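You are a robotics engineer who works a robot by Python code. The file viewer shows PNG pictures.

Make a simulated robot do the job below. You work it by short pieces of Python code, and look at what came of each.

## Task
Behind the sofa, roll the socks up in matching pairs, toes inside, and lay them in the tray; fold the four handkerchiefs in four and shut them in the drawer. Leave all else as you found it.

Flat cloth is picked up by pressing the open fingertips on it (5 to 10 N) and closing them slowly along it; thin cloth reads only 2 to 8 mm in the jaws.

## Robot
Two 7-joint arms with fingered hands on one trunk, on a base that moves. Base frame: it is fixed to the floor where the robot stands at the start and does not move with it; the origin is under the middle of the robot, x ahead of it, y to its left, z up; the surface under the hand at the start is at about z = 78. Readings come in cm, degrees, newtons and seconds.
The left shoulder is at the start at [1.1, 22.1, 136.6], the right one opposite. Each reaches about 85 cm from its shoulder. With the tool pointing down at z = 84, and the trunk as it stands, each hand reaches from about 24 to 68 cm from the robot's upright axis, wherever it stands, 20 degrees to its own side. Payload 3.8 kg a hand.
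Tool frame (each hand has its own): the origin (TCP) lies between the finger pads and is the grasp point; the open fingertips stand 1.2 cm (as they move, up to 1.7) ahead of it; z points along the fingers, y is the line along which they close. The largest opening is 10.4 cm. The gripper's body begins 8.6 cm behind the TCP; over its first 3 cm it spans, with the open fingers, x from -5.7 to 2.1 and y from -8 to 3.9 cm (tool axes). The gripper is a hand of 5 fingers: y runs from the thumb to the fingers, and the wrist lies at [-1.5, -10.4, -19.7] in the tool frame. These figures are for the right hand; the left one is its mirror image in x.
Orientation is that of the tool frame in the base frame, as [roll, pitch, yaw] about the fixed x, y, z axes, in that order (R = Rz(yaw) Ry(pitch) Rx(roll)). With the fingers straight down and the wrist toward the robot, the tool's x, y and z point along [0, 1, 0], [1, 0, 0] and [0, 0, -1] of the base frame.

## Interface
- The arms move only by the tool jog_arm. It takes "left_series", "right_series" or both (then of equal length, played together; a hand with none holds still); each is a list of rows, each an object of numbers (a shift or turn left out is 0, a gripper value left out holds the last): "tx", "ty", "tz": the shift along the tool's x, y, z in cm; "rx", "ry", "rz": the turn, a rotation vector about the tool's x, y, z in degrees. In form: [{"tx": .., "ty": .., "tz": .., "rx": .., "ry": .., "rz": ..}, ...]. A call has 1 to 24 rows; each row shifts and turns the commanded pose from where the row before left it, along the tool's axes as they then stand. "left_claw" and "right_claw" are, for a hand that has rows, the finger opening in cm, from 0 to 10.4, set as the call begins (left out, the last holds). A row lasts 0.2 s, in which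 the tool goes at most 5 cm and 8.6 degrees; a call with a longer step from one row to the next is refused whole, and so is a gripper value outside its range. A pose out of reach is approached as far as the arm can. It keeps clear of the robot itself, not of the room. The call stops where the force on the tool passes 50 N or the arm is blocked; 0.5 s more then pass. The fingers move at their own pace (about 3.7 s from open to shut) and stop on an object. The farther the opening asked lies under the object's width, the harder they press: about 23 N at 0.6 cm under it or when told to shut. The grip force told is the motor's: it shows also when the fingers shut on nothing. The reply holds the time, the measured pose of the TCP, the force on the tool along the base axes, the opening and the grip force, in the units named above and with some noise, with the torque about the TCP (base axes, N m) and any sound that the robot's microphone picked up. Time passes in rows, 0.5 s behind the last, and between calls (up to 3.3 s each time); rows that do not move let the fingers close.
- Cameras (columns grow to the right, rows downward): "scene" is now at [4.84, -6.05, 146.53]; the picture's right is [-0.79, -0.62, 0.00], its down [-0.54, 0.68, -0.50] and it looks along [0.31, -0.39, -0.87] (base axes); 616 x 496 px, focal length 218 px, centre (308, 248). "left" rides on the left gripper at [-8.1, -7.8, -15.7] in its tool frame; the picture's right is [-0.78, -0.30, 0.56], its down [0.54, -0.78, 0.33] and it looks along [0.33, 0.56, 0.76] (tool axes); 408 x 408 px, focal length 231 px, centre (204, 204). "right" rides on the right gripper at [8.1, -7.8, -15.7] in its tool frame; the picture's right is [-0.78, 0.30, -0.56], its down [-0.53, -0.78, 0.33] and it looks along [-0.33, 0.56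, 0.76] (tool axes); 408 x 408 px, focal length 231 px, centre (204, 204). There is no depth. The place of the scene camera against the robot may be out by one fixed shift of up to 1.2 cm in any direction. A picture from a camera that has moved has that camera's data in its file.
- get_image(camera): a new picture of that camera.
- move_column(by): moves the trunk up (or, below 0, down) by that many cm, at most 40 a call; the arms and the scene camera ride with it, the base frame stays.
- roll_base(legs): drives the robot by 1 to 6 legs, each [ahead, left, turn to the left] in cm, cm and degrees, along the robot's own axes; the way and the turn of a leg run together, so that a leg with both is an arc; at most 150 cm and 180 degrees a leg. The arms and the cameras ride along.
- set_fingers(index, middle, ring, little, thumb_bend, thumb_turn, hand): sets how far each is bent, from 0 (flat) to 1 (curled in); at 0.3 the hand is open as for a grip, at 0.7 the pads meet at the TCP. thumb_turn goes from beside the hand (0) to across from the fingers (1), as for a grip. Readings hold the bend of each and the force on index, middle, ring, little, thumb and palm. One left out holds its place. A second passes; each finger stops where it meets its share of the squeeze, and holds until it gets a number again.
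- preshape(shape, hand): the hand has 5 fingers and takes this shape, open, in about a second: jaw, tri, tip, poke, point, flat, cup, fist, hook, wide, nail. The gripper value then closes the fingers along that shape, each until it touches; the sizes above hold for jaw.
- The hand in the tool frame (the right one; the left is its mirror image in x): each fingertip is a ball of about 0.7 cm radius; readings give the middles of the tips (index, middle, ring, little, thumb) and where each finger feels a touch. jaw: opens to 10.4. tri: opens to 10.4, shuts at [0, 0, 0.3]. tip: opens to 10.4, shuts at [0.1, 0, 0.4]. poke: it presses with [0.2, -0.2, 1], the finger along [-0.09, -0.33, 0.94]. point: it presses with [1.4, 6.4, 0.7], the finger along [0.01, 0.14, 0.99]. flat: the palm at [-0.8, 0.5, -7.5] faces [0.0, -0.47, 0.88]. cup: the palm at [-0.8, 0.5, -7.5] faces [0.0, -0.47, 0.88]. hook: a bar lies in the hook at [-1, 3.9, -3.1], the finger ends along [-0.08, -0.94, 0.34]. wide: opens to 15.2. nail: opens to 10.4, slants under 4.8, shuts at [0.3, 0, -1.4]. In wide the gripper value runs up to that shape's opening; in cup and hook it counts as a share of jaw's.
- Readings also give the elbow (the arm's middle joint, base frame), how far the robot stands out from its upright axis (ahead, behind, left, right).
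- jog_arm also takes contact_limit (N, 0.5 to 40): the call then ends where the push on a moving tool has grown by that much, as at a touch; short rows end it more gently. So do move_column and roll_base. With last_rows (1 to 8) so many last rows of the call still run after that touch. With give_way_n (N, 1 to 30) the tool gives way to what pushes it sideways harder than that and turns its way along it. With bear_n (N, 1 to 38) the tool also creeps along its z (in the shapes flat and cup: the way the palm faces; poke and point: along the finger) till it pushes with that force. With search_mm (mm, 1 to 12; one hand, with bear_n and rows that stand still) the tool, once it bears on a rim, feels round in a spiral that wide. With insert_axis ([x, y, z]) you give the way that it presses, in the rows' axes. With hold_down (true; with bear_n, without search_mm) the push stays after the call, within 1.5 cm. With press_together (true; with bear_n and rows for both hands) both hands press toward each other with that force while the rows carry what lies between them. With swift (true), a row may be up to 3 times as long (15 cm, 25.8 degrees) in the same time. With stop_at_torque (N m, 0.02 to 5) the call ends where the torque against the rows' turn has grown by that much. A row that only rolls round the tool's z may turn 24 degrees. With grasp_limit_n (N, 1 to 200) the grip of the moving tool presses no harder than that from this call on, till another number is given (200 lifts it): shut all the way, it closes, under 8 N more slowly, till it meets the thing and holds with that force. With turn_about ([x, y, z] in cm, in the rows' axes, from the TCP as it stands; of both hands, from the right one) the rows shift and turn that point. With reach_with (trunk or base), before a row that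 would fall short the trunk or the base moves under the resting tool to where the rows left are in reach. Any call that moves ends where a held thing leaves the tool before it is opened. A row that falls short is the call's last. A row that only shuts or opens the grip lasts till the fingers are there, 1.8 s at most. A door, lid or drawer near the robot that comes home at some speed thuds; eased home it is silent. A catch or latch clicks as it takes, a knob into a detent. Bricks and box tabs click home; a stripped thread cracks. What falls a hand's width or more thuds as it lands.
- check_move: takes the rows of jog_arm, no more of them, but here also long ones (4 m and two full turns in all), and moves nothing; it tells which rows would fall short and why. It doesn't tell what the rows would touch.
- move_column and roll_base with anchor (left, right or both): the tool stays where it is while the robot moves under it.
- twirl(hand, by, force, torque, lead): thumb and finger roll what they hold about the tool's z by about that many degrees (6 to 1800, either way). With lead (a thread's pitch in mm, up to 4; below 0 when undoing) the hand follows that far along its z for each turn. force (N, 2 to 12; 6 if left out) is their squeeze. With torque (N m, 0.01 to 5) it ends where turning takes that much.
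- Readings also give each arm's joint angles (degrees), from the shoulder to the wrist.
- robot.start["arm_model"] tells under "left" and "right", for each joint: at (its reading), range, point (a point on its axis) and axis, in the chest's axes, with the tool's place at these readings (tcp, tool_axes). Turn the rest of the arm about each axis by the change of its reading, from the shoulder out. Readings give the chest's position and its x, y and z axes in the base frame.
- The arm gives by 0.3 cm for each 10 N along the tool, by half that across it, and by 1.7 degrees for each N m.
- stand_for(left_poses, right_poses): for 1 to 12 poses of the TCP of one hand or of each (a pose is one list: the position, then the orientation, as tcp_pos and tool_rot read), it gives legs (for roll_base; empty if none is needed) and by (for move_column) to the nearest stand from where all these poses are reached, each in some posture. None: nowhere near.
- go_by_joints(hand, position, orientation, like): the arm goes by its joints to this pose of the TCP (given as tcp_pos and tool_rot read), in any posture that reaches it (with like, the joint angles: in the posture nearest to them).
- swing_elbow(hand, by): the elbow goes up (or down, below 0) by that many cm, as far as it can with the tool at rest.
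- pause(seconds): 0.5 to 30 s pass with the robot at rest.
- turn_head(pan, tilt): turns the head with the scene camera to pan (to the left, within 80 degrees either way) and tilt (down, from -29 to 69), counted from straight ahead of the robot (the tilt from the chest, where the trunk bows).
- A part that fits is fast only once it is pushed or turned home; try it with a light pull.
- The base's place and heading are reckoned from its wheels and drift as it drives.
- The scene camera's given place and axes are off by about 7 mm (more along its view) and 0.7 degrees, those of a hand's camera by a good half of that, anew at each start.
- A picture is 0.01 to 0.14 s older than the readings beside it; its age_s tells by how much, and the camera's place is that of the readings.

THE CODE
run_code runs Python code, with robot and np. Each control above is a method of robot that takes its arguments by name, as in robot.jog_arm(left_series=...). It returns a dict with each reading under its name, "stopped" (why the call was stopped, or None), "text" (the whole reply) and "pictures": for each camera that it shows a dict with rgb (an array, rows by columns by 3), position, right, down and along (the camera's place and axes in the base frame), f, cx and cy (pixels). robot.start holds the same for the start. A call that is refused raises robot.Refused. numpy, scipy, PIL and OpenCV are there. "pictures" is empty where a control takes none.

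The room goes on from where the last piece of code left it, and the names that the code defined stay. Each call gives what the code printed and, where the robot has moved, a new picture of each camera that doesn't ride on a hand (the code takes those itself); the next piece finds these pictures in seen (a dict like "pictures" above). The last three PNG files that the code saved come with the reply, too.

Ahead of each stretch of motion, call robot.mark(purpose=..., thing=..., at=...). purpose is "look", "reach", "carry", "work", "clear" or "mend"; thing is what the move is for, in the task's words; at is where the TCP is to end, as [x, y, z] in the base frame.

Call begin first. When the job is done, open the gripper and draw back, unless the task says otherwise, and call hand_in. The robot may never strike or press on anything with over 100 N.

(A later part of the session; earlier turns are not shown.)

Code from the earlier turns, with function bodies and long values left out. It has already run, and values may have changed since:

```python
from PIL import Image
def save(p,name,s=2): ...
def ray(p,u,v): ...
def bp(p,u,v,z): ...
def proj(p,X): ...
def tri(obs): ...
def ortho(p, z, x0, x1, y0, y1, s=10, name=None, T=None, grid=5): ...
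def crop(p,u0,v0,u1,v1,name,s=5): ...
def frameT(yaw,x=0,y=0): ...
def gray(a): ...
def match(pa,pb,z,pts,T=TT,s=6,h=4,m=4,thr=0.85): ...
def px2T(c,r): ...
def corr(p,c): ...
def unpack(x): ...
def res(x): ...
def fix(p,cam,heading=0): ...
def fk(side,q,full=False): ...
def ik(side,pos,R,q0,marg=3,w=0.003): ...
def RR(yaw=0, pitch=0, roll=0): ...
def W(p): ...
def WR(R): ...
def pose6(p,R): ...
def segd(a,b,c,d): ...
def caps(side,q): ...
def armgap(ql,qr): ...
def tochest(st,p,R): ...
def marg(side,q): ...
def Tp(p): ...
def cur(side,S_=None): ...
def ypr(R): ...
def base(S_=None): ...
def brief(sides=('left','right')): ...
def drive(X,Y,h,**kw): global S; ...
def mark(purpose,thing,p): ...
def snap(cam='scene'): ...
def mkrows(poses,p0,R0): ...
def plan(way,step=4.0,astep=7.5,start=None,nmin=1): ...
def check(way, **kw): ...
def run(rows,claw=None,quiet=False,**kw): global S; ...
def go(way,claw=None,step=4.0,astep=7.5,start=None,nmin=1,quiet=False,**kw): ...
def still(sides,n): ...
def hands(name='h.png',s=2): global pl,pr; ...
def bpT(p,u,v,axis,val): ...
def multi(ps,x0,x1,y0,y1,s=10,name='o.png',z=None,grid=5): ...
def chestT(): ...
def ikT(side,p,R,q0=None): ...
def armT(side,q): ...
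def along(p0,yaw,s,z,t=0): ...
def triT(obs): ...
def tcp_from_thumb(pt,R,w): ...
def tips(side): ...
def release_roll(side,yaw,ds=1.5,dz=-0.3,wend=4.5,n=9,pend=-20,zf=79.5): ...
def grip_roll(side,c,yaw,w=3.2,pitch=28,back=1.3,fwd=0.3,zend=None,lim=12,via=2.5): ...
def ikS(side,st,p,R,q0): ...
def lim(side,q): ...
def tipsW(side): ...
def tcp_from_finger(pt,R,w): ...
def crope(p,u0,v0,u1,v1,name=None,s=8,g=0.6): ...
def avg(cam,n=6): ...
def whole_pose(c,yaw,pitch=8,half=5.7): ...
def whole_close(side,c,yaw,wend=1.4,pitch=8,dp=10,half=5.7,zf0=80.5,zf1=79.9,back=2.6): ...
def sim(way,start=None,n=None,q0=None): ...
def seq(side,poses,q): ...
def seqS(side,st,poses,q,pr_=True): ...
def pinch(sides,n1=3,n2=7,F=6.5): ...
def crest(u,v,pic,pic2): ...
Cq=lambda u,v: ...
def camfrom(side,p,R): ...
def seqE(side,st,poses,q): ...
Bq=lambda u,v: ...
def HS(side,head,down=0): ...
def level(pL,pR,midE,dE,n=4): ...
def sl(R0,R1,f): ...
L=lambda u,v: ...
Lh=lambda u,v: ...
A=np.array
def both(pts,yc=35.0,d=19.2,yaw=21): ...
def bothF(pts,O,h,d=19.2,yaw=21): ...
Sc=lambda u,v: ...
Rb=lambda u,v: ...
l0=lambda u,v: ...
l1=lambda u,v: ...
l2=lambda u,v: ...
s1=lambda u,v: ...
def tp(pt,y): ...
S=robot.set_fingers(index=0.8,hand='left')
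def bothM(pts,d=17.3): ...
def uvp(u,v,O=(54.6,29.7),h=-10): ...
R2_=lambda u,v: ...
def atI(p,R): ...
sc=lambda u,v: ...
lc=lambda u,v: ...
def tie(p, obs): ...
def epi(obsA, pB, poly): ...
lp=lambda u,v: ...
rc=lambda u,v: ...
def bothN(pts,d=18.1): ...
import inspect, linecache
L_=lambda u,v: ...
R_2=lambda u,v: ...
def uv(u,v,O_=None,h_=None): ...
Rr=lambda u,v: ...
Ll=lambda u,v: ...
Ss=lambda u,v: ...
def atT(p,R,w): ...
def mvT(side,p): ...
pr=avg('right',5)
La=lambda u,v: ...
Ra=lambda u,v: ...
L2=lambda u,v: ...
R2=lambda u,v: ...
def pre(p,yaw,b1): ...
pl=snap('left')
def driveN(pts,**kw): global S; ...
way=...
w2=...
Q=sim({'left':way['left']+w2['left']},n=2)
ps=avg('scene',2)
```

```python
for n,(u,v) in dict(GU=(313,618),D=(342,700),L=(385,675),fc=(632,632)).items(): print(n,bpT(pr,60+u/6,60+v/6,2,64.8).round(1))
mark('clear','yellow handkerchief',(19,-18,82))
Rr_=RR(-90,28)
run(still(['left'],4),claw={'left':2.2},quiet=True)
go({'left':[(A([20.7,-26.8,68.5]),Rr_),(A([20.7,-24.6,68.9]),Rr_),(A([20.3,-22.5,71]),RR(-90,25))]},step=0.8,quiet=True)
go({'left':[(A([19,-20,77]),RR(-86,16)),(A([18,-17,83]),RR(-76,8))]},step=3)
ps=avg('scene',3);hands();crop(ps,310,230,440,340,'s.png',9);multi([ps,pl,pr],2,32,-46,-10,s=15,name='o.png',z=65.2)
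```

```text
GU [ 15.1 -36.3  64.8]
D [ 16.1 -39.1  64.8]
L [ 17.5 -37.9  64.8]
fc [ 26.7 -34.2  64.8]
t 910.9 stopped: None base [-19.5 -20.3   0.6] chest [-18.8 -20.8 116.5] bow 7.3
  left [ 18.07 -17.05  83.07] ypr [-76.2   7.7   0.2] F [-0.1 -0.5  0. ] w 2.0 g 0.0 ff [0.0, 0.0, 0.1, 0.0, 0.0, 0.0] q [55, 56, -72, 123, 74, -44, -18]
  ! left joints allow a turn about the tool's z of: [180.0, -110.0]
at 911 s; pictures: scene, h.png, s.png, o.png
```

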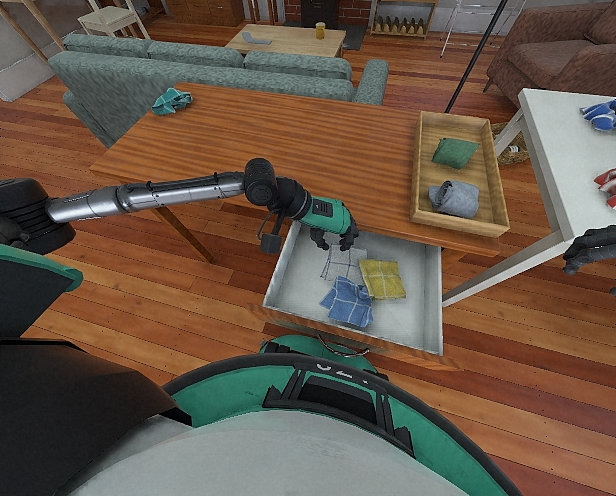

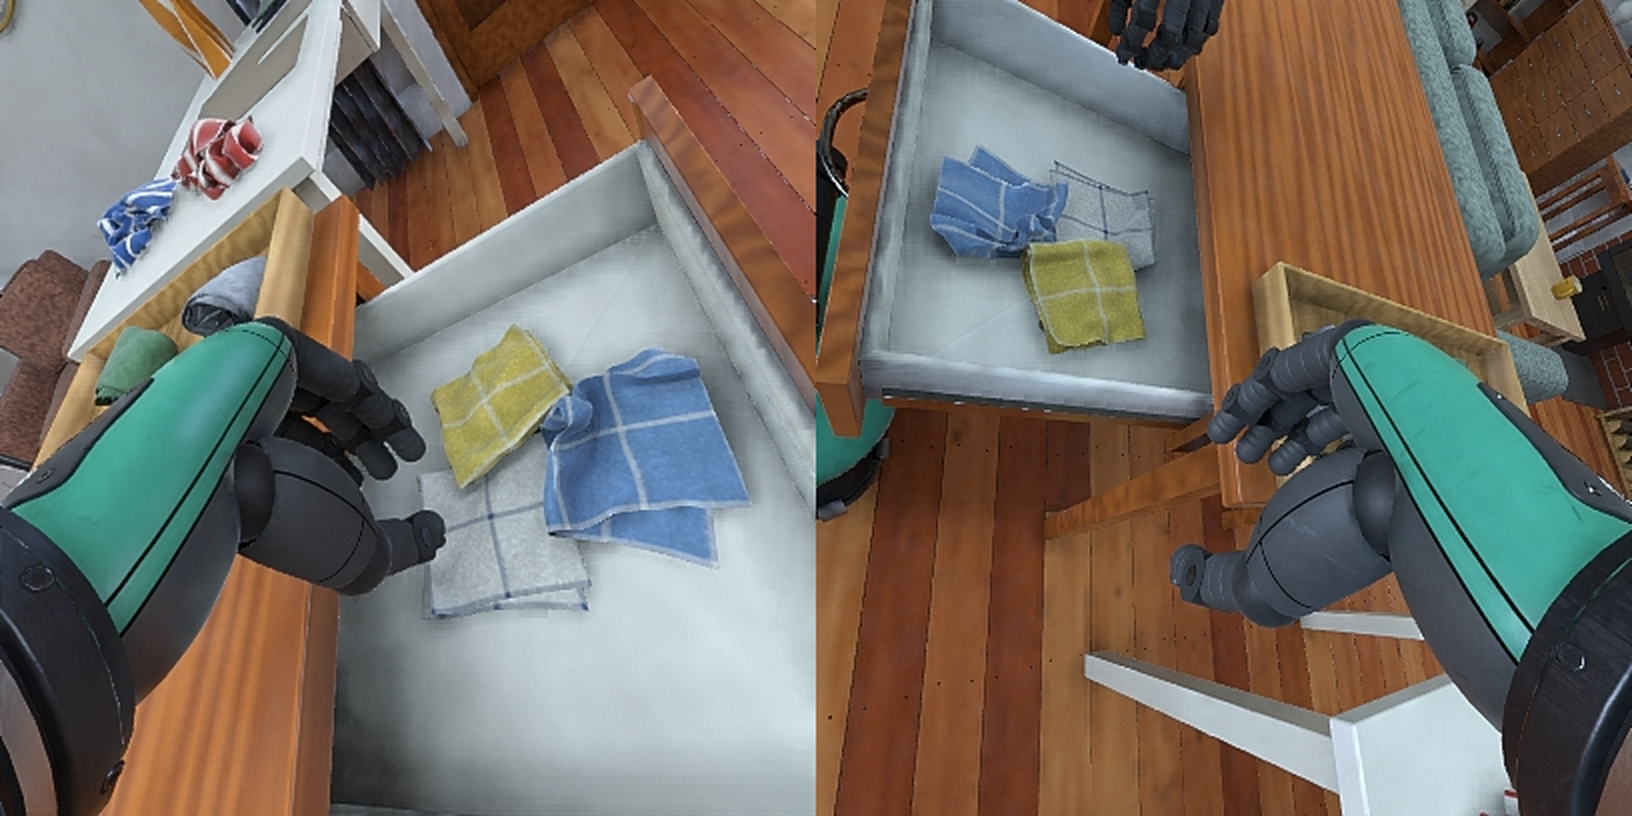

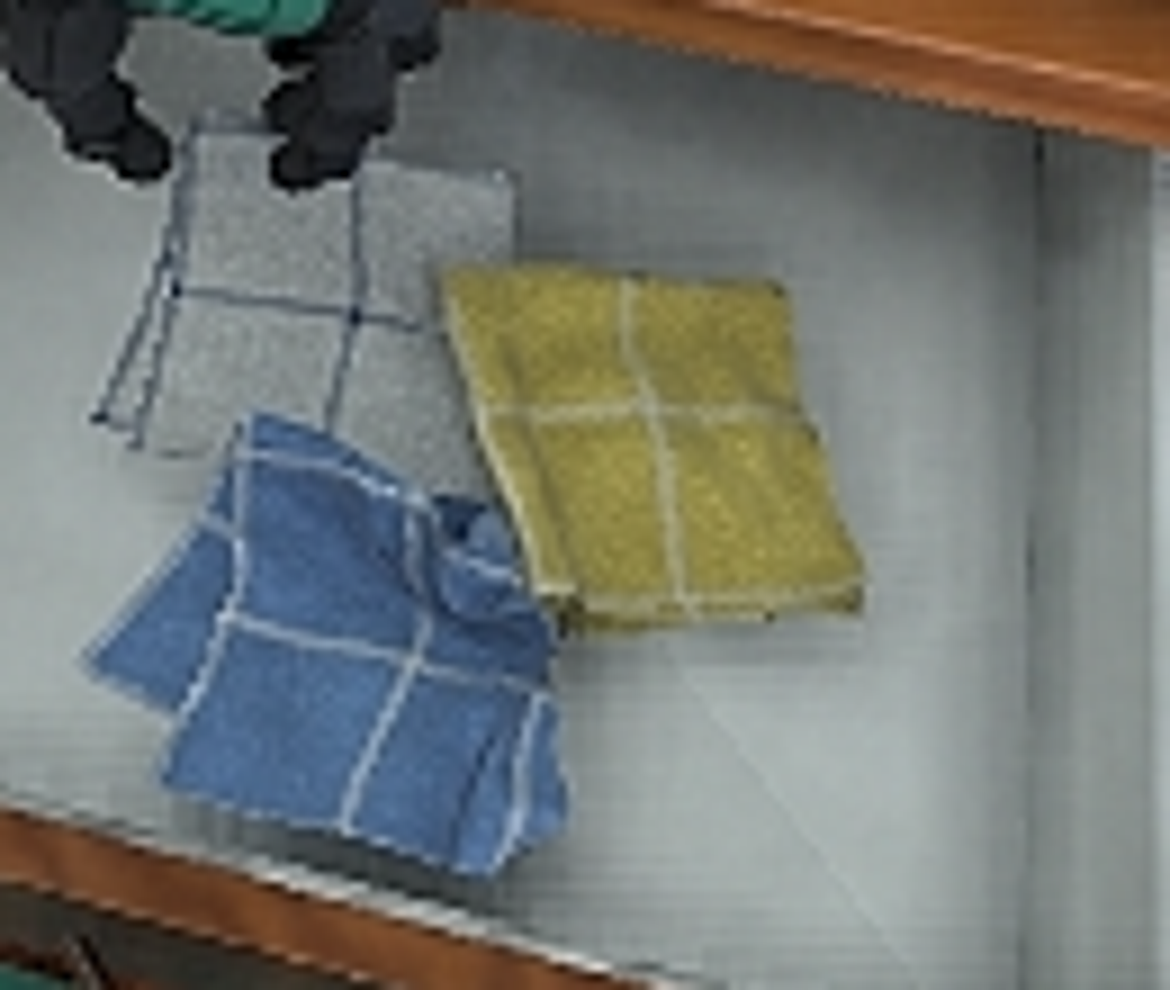

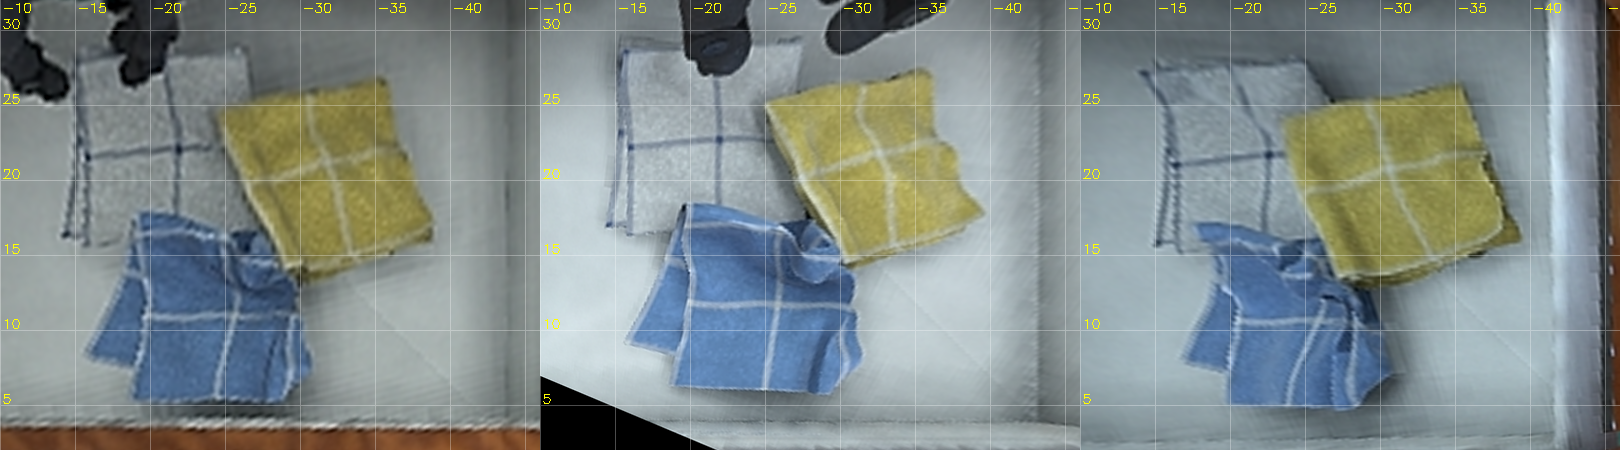

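```python
b3=(7,31,0)
pL_,yL=pre((56,52,92),0,b3);pR_,yR=pre((50,17,94),50,b3);print(pL_,yL,pR_,yR)
PL,RL=cur('left');PR,R_=cur('right')
way={'left':[(A([20,-11,89]),RR(-50,6)),(A([25,-4,91.5]),RR(-25,4)),(pL_,RR(yL,0))],'right':[(PR+(pR_-PR)*f,sl(R_,RR(yR,15),f)) for f in (0.33,0.66,1)]}
Q=sim(way,n=2)
```

```text
[29.25662413  1.2454127  92.        ] 0.5999999999999979 [ 23.62346556 -33.81549893  94.        ] 50.599999999999994
 0 l [ 18. -16.  85.] e0.0 17j4 [ 55  60 -70 127  69 -45  -8] r [ 17. -56.  93.] e0.0 24j4 [ 63 105 -66 120 124 -54 -58] gap 32.2
 2 l [ 19. -12.  88.] e0.0 11j4 [ 55  66 -65 133  61 -48  11] r [ 18. -51.  93.] e0.0 20j4 [ 62 102 -65 124 120 -48 -50] gap 32.2
 4 l [21. -9. 90.] e0.0 9j4 [ 56  70 -62 135  56 -52  26] r [ 20. -47.  93.] e0.0 17j4 [ 62  98 -64 127 114 -43 -40] gap 32.1
 6 l [25. -5. 91.] e0.0 11j4 [ 57  72 -59 133  53 -57  37] r [ 21. -43.  94.] e0.0 14j4 [ 61  93 -64 130 104 -39 -27] gap 31.6
 8 l [27. -1. 92.] e0.0 14j4 [ 58  70 -58 130  50 -65  47] r [ 22. -38.  94.] e0.0 12j4 [ 62  86 -64 132  91 -36 -12] gap 27.5
10 l [29.  1. 92.] e0.0 19j4 [ 60  66 -58 125  47 -75  57] r [ 24. -34.  94.] e0.0 12j4 [ 62  78 -64 132  76 -36   4] gap 23.5
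10 l [29.  1. 92.] e0.0 19j4 [ 60  66 -58 125  47 -75  57] r [ 24. -34.  94.] e0.0 12j4 [ 62  78 -64 132  76 -36   4] gap 23.5
at 911 s; pictures: none, as the robot has not moved
```

```python
pL_,yL=pre((58,52,92),0,b3);pR_,yR=pre((53,15,94),50,b3)
way={'left':[(A([23,-12,89]),RR(-52,5)),(A([28,-4,91.5]),RR(-26,3)),(pL_,RR(yL,0))],'right':[(PR+(pR_-PR)*f,sl(R_,RR(yR,15),f)) for f in (0.33,0.66,1)]}
Q=sim(way,n=4)
mark('reach','teal handkerchief',(58,52,92))
go(way,claw={'left':2.8,'right':3.0},quiet=True)
if not S['stopped']:
    driveN([(-19.6,26,0),b3])
    ps=avg('scene',4);pl=avg('left',3);pr=avg('right',3);crop(ps,230,130,320,210,'s.png',12)
    Image.fromarray(np.hstack([pl['rgb'],pr['rgb']]).astype('uint8')).resize((1632,816),Image.LANCZOS).save('h.png')
    multi([ps,pl,pr],56,84,46,72,s=20,name='o.png',grid=5,z=78.5)
```

```text
0 l [ 20. -16.  85.] e0.0 19j4 [ 56  58 -69 125  70 -46  -9] r [ 17. -56.  93.] e0.0 24j4 [ 63 105 -66 120 123 -54 -58] gap 32.2
 4 l [25. -9. 90.] e0.0 17j4 [ 60  64 -62 127  60 -55  21] r [ 21. -47.  93.] e0.0 20j4 [ 62  95 -64 124 114 -44 -40] gap 32.2
 8 l [30. -1. 92.] e0.0 21j4 [ 61  66 -59 123  51 -66  44] r [ 25. -40.  94.] e0.0 18j4 [ 63  84 -64 126  95 -38 -18] gap 29.1
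10 l [31.  1. 92.] e0.0 24j4 [ 62  64 -59 120  47 -74  55] r [ 27. -36.  94.] e0.0 19j4 [ 64  77 -65 125  84 -36  -6] gap 25.5
t 919.1 stopped: None base [ 6.5 30.2  0.2] chest [  7.2  30.4 116.5] bow 7.2
  left [57.42 52.32 92.  ] ypr [ 0.2 -0.1 -0.3] F [-0.2 -0.6 -0.2] w 2.61 g 0.1 ff [0.0, 0.0, 0.0, 0.1, 0.0, 0.1] q [63, 64, -59, 120, 48, -74, 55]
  right [52.69 15.24 94.07] ypr [50.4 15.1  0.1] F [ 0.3 -0.1  0. ] w 2.92 g 0.2 ff [0.1, 0.1, 0.0, 0.1, 0.0, 0.0] q [60, 76, -61, 125, 84, -37, -6]
at 919 s; pictures: scene, s.png, h.png, o.png
```

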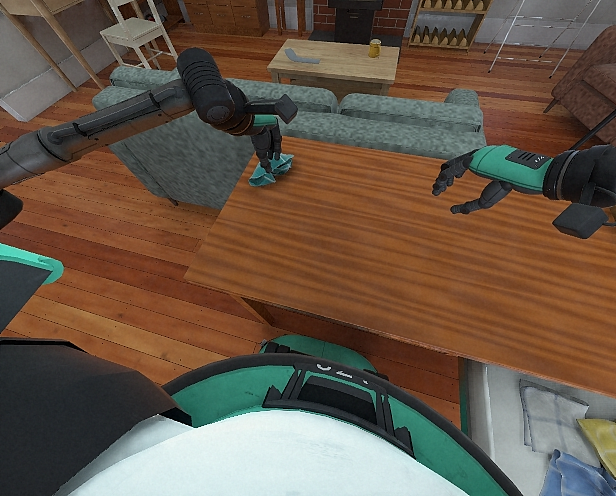

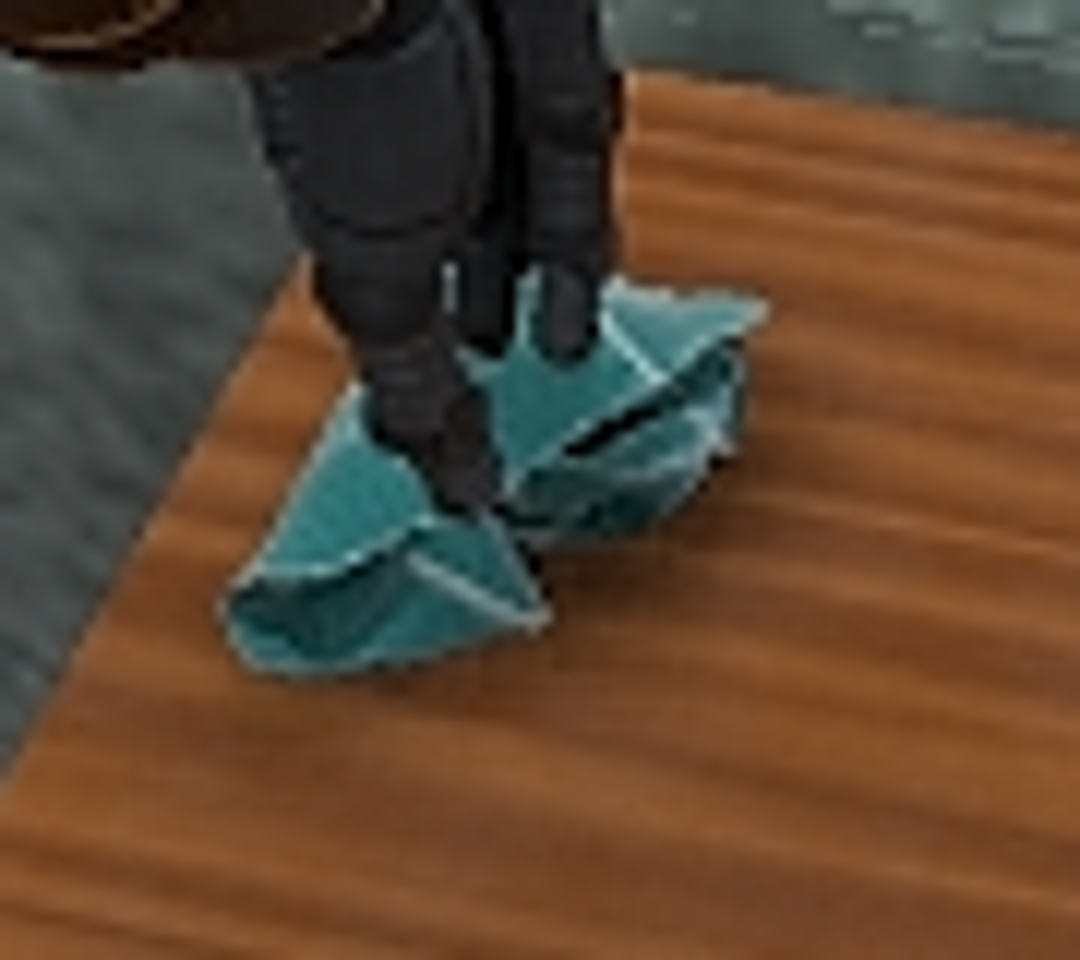

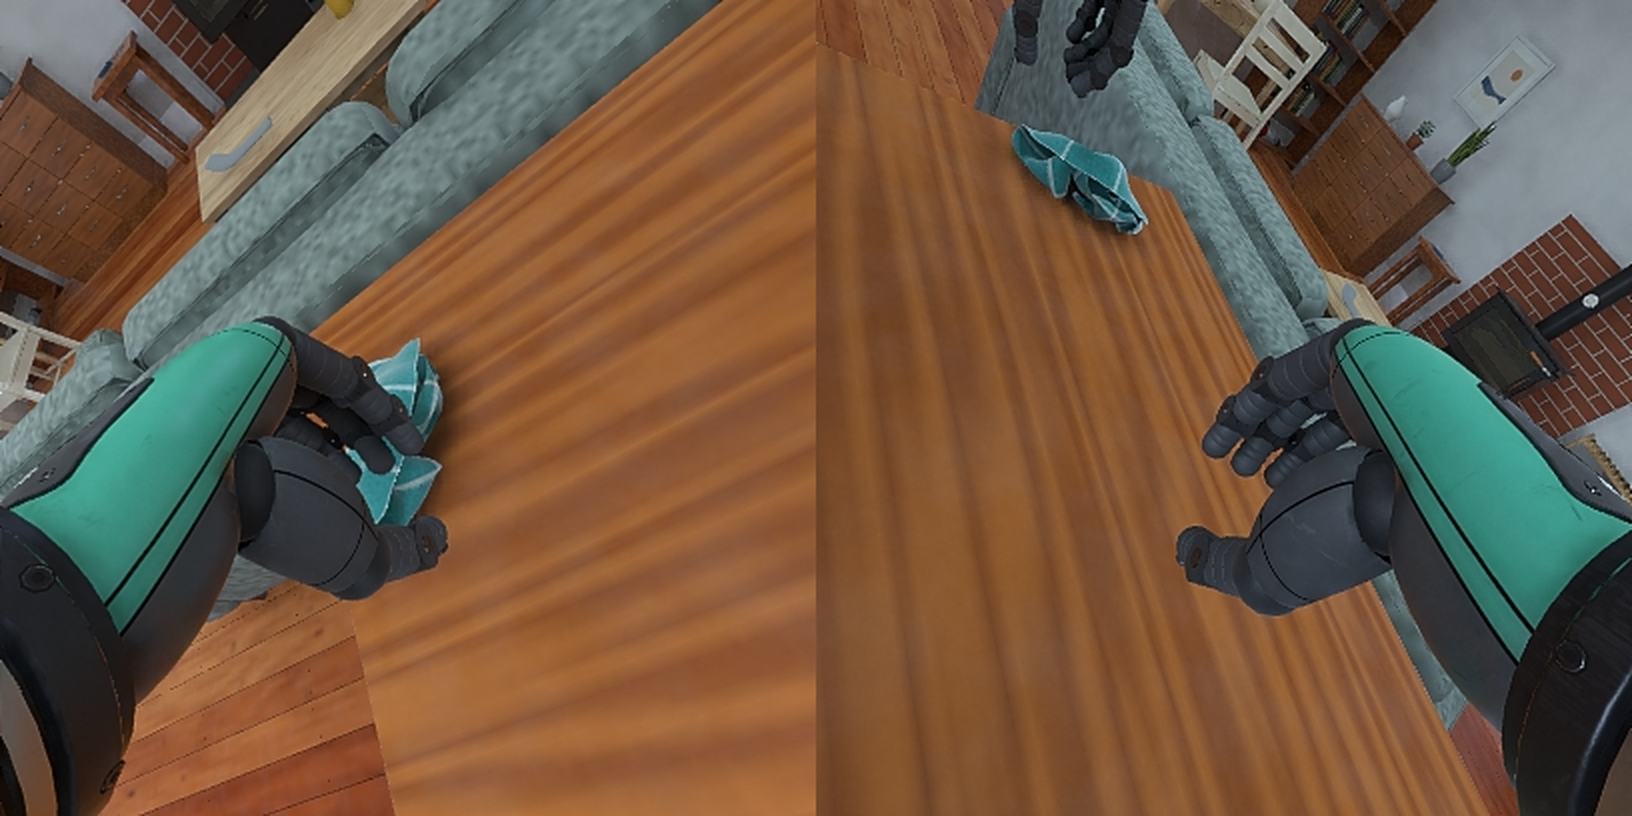

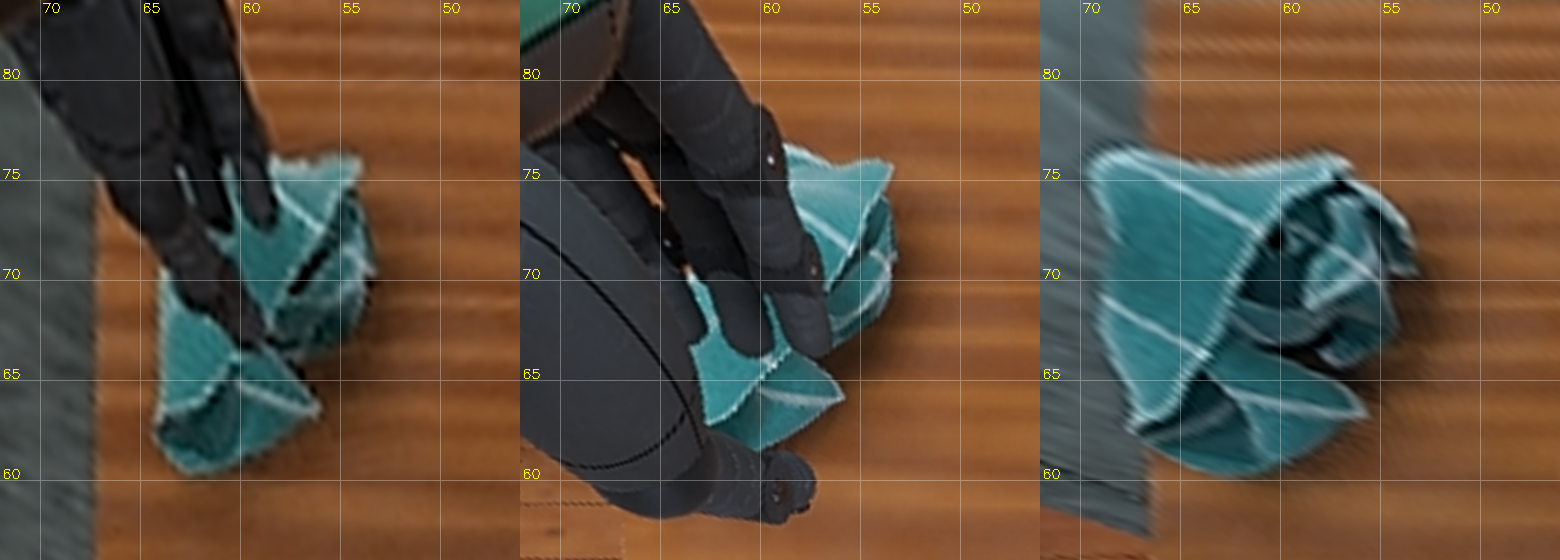

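```python
pr=avg('right',8);pl=avg('left',6)
crop(pr,90,52,175,125,'r.png',13);crop(pl,170,160,235,270,'l.png',10)
print('c',triT([(pl,418/2,339/2),(ps,230+767/12,130+303/12)]),'pt',triT([(pl,441/2,467/2),(ps,230+548/12,130+620/12),(pr,1062/2-408,198/2)]))
```

```text
c (array([74.06, 53.08, 80.28]), np.float64(0.9)) pt (array([64.11, 56.11, 78.25]), np.float64(1.1))
at 919 s; pictures: r.png, l.png
```

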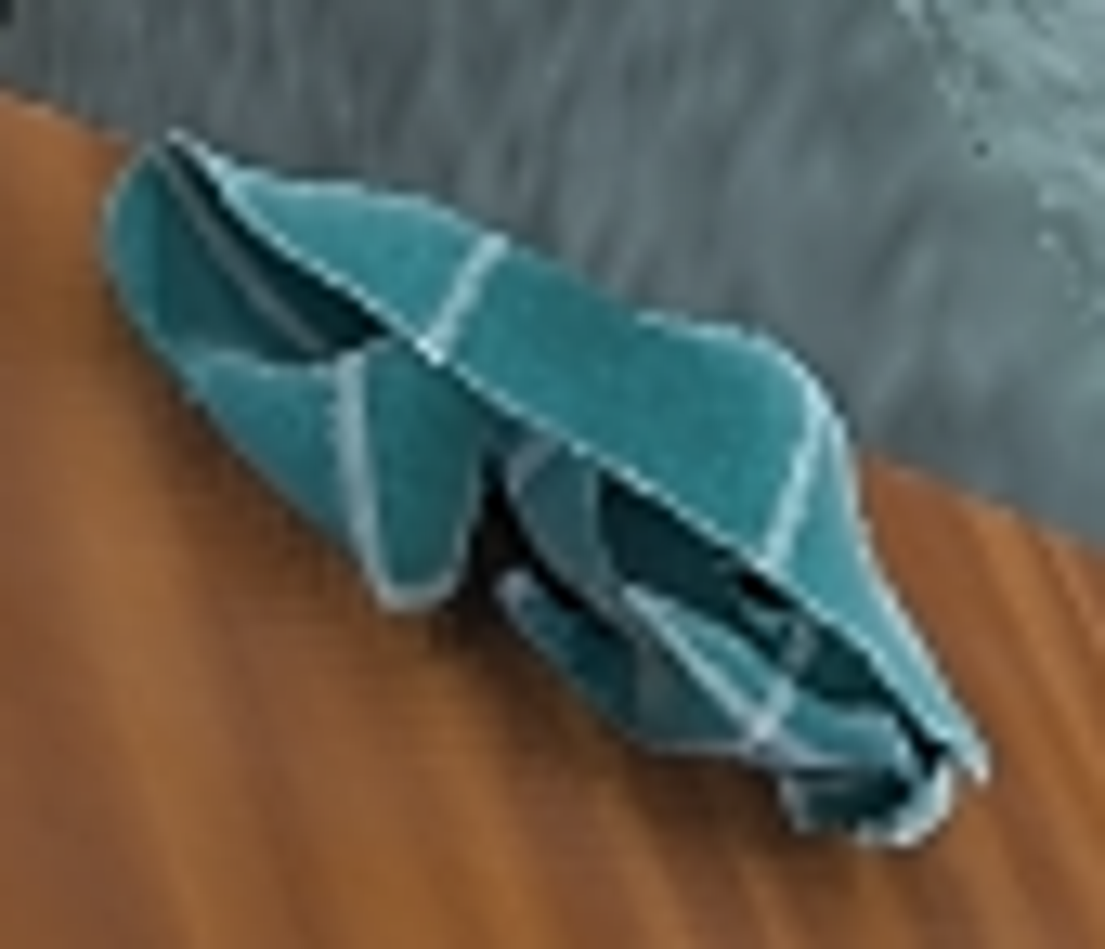

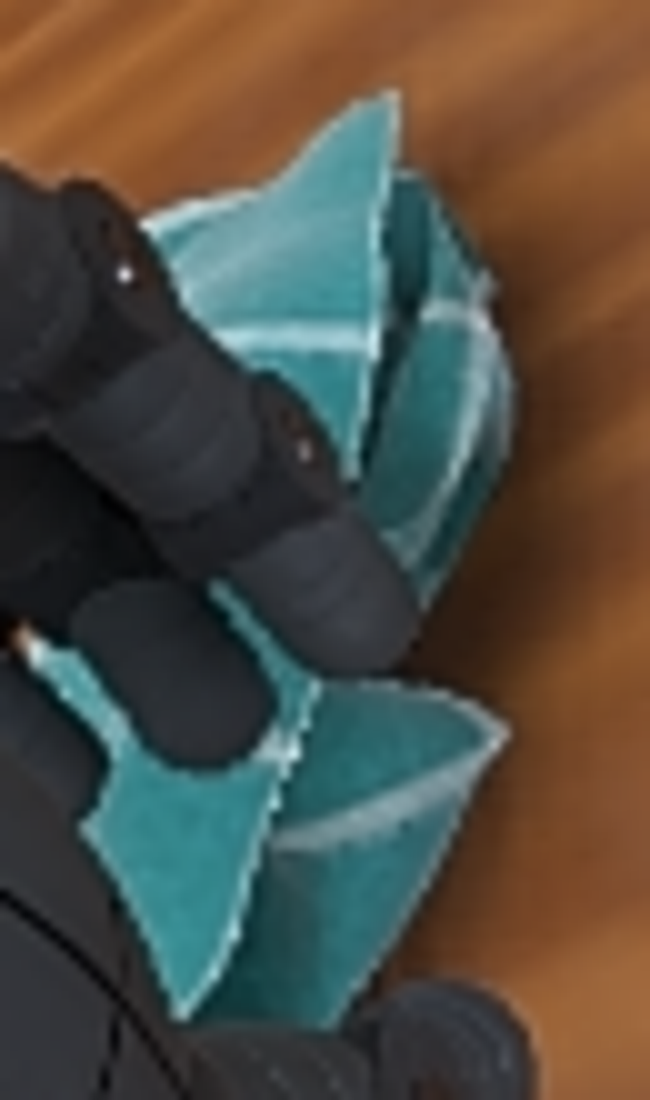

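```python
qR=np.array(S['right_joint angles'])
for st in [(6.5,30.2,0),(7,39,0),(7,42,0),(6,38,8)]:
    print(st)
    seqS('right',st,[(A([60,35,90]),RR(52,25)),(A([68,47,83]),RR(55,35)),(A([73,54.3,80.5]),RR(55,40)),(A([73,54.3,80.5]),RR(70,40)),(A([68,50,95]),RR(45,30)),(A([56,38,108]),RR(30,20))],qR)
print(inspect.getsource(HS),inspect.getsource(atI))
```

```text
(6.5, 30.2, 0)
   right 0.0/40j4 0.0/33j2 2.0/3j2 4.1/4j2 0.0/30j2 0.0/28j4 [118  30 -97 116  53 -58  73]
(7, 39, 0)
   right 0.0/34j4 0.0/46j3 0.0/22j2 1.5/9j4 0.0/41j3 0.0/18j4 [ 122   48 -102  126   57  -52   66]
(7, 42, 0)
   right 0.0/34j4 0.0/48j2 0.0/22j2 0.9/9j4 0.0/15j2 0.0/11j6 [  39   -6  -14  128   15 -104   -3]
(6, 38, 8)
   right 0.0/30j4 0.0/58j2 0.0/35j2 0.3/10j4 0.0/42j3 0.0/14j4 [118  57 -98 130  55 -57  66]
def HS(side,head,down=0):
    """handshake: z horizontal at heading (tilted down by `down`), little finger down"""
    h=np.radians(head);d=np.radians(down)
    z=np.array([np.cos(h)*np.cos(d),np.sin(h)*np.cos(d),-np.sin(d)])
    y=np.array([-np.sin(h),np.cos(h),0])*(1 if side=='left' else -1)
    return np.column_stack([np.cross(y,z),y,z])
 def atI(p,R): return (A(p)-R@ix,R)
at 919 s; pictures: none, as the robot has not moved
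```

```python
mark('reach','teal handkerchief',(67.5,46,83.5))
drive(6.5,40,4)
way={'right':[(A([61,37,88.5]),RR(55,27)),(A([67.5,46,83.5]),RR(55,35))]}
Q=sim(way,n=3)
go(way,step=3.5)
ps=avg('scene',4);pl=avg('left',4);pr=avg('right',4)
Image.fromarray(np.hstack([pl['rgb'],pr['rgb']]).astype('uint8')).resize((1632,816),Image.LANCZOS).save('h.png')
u,v=proj(ps,W(A([69,58,80]))).astype(int);crop(ps,u-45,v-40,u+55,v+40,'s.png',12)
```

```text
t 920.7 stopped: None base [ 6.4 40.2  4. ] chest [  7.3  40.4 116.5] bow 7.3
  left [55.87 65.59 91.91] ypr [ 4.1 -0.1 -0.4] F [-0.2 -0.2 -0.3] w 2.61 g 0.2 ff [0.0, 0.1, 0.0, 0.1, 0.0, 0.0] q [63, 64, -59, 120, 48, -74, 55]
  right [53.64 28.32 94.09] ypr [54.2 15.   0. ] F [-0.1 -0.1 -0.3] w 2.92 g 0.0 ff [0.1, 0.0, 0.0, 0.1, 0.1, 0.0] q [60, 76, -61, 125, 84, -37, -6]
 0 r [56. 31. 92.] e0.0 23j4 [ 59  70 -63 121  79 -33  -5] gap 24.6
 3 r [62. 38. 88.] e0.0 40j4 [ 56  52 -66 104  74 -21 -10] gap 22.8
 6 r [68. 46. 84.] e0.0 55j2 [ 54  32 -66  81  89 -13 -35] gap 18.8
 6 r [68. 46. 84.] e0.0 55j2 [ 54  32 -66  81  89 -13 -35] gap 18.8
t 923.3 stopped: None base [ 6.5 39.8  3.6] chest [  7.3  40.2 116.5] bow 7.3
  right [67.53 45.85 83.52] ypr [54.8 35.  -0. ] F [ 0.4 -0.1 -0.1] w 2.92 g 0.1 ff [0.0, 0.0, 0.0, 0.1, 0.0, 0.0] q [57, 33, -70, 82, 89, -12, -33]
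  ! right joints allow a turn about the tool's z of: [0.0, 0.0]
at 923 s; pictures: scene, h.png, s.png
```

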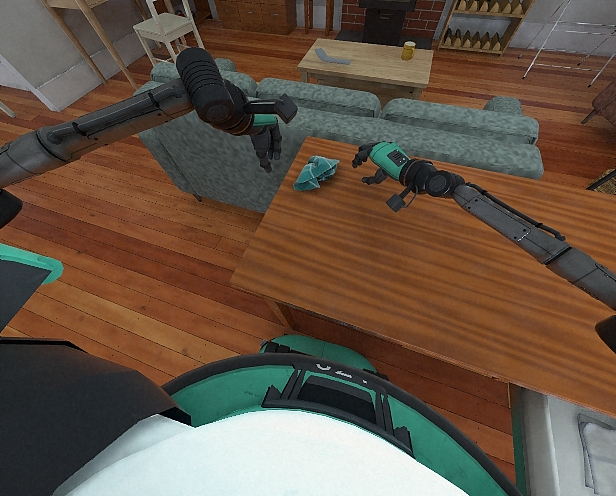

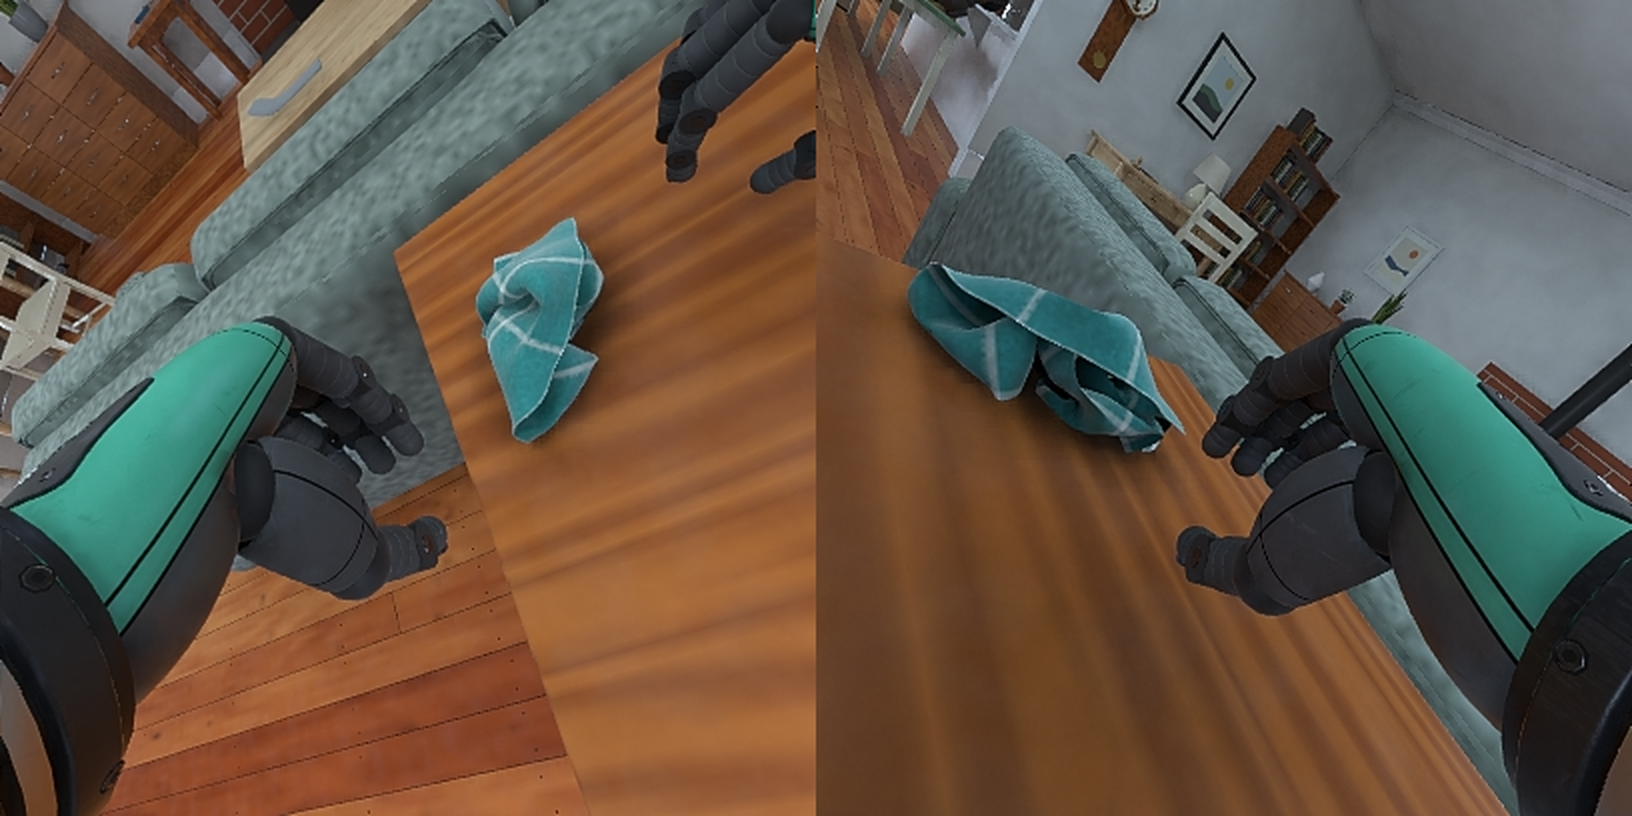

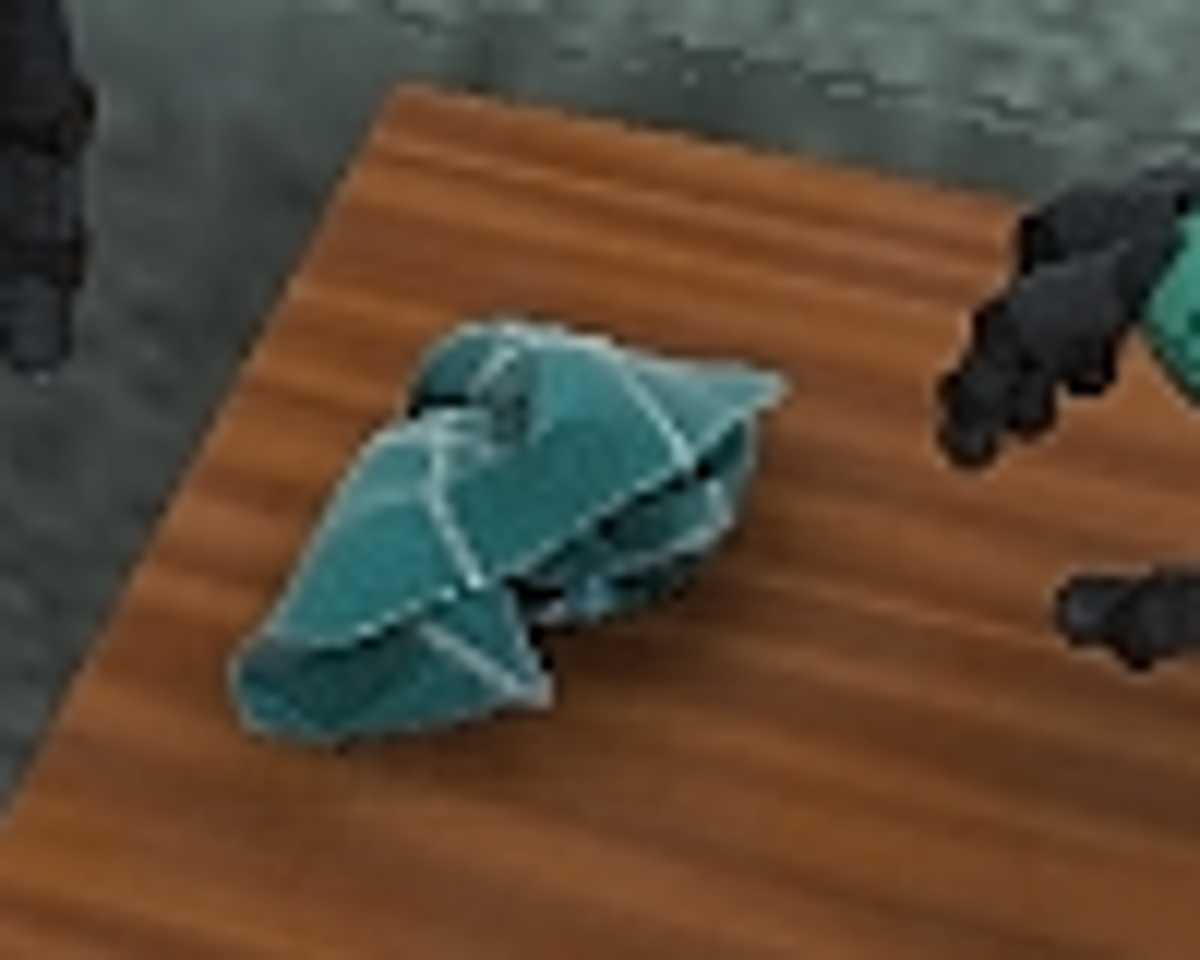

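```python
pl=avg('left',6);pr=avg('right',6)
crop(pr,40,120,200,240,'r.png',8);crop(pl,225,100,315,230,'l.png',9)
```

```text
at 923 s; pictures: r.png, l.png
```

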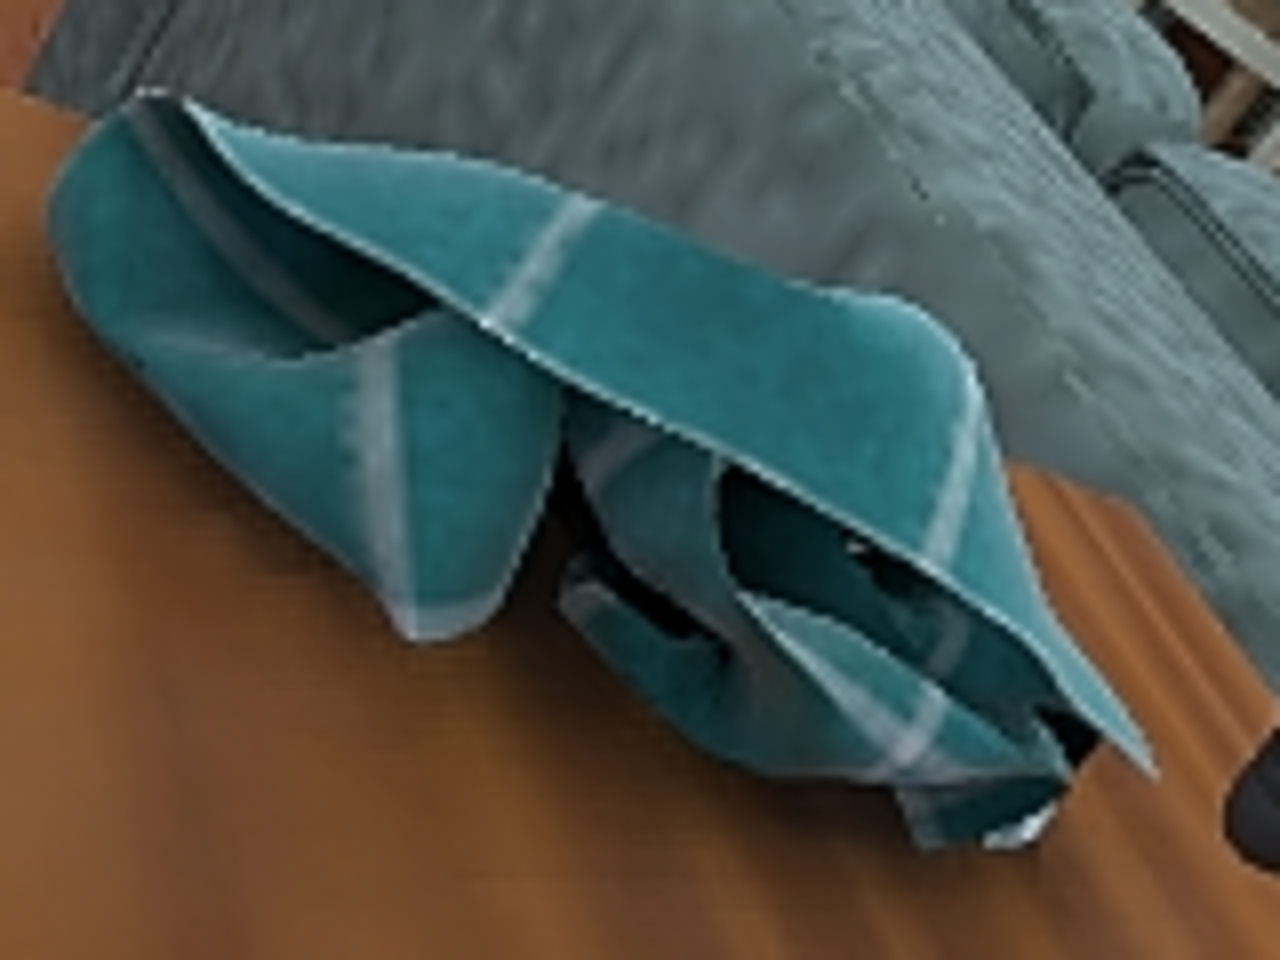

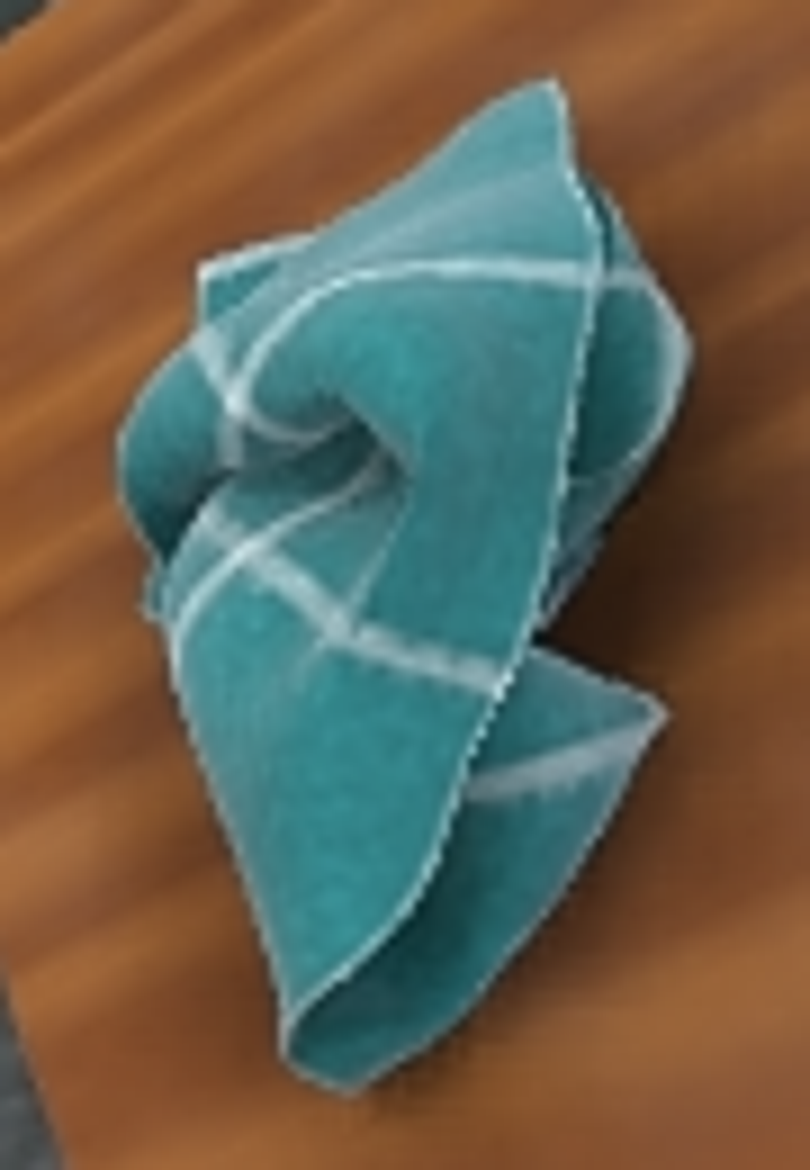

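```python
La=lambda u,v:(pl,225+u/9,100+v/9);Ra=lambda u,v:(pr,40+u/8,120+v/8)
for n,o in dict(C1=[La(553,78),Ra(1157,778)],l1=[La(598,276),Ra(932,570)],l2=[La(500,688),Ra(497,327)],l3=[La(287,1040),Ra(160,92)],pt=[La(668,712),Ra(412,638)],under=[La(690,345),Ra(900,762)],top=[La(380,272),Ra(972,385)],kink=[La(572,165),Ra(1060,690)]).items(): print(n,*triT(o))
print([bpT(pl,225+200/9,100+270/9,2,z).round(1) for z in (78.2,79,80)])
print([bpT(pr,40+1068/8,120+775/8,2,z).round(1) for z in (78.5,79,79.5)])
print(tips('right').round(1))
```

```text
C1 [73.15 53.05 81.09] 1.5
l1 [68.07 54.25 82.74] 1.8
l2 [63.5  57.96 82.09] 2.0
l3 [60.78 62.69 81.23] 1.6
pt [63.81 56.27 78.52] 2.5
under [68.52 53.36 80.16] 1.4
top [68.87 56.63 84.35] 1.8
kink [70.81 53.62 81.83] 1.7
[array([77. , 59.1, 78.2]), array([76.2, 59.1, 79. ]), array([75.3, 59. , 80. ])]
[array([75. , 56.1, 78.5]), array([74.2, 55.4, 79. ]), array([73.4, 54.7, 79.5])]
[[68.2 47.9 84.5]
 [69.6 46.9 84.4]
 [70.8 45.9 84.7]
 [71.7 44.5 85.9]
 [66.5 44.5 82. ]]
at 923 s; pictures: none, as the robot has not moved
```

```python
Rg=RR(57,50,10);e=A([np.cos(np.radians(57)),np.sin(np.radians(57)),0])
T1=A([71.4,54.2,80.9])
way={'right':[atT(T1-4.5*e+A([0,0,0.3]),Rg,3.2),atT(T1-2.2*e,Rg,3.2)]}
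w2={'right':[atT(T1,Rg,3.2)]}
Q=sim({'right':way['right']+w2['right']},n=1);print(armT('right',Q['right']).round(1)[3:],w2['right'][0][0])
```

```text
0 r [68. 47. 83.] e0.0 47j2 [ 46  24 -51  75 106 -22 -63] gap 17.9
 1 r [69. 50. 83.] e0.0 37j2 [ 43  14 -41  64 115 -31 -81] gap 17.0
 2 r [70. 52. 83.] e0.0 28j2 [ 46   5 -35  49 121 -40 -94] gap 16.2
 3 r [72. 55. 83.] e0.0 19j2 [  55   -4  -31   29  124  -43 -103] gap 15.6
 3 r [72. 55. 83.] e0.0 19j2 [  55   -4  -31   29  124  -43 -103] gap 15.6
[[35.7 23.6 98.5]
 [44.8 26.3 93.1]
 [64.6 34.6 87.2]
 [66.9 39.6 87. ]] [72.1484362  55.26321782 82.87745066]
at 923 s; pictures: none, as the robot has not moved
```

```python
Rg=RR(53,50,10);e=A([np.cos(np.radians(56)),np.sin(np.radians(56)),0])
way={'right':[atT(T1-4.5*e+A([0,0,0.3]),Rg,3.2),atT(T1-2.4*e,Rg,3.2)]}
go(way,claw={'right':3.3},step=2)
print(tips('right').round(1))
ps=avg('scene',2);pl=avg('left',3);pr=avg('right',3)
crop(pr,90,150,270,320,'r.png',6);crop(pl,225,60,345,200,'l.png',8);crop(ps,290,135,380,200,'s.png',12)
```

```text
t 924.8 stopped: None base [ 6.5 39.8  3.6] chest [  7.3  40.2 116.5] bow 7.3
  right [70.83 53.32 82.89] ypr [52.8 50.  10.6] F [ 0.7 -0.1 -0.1] w 3.04 g 0.1 ff [0.0, 0.0, 0.0, 0.0, 0.0, 0.1] q [46, 3, -35, 49, 121, -35, -94]
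  ! right joints allow a turn about the tool's z of: [60.0, -20.0]
[[71.4 55.  84.4]
 [72.8 54.2 84.4]
 [74.2 53.3 84.3]
 [75.2 51.8 85.1]
 [70.  52.3 80.8]]
at 925 s; pictures: scene, r.png, l.png, s.png
```

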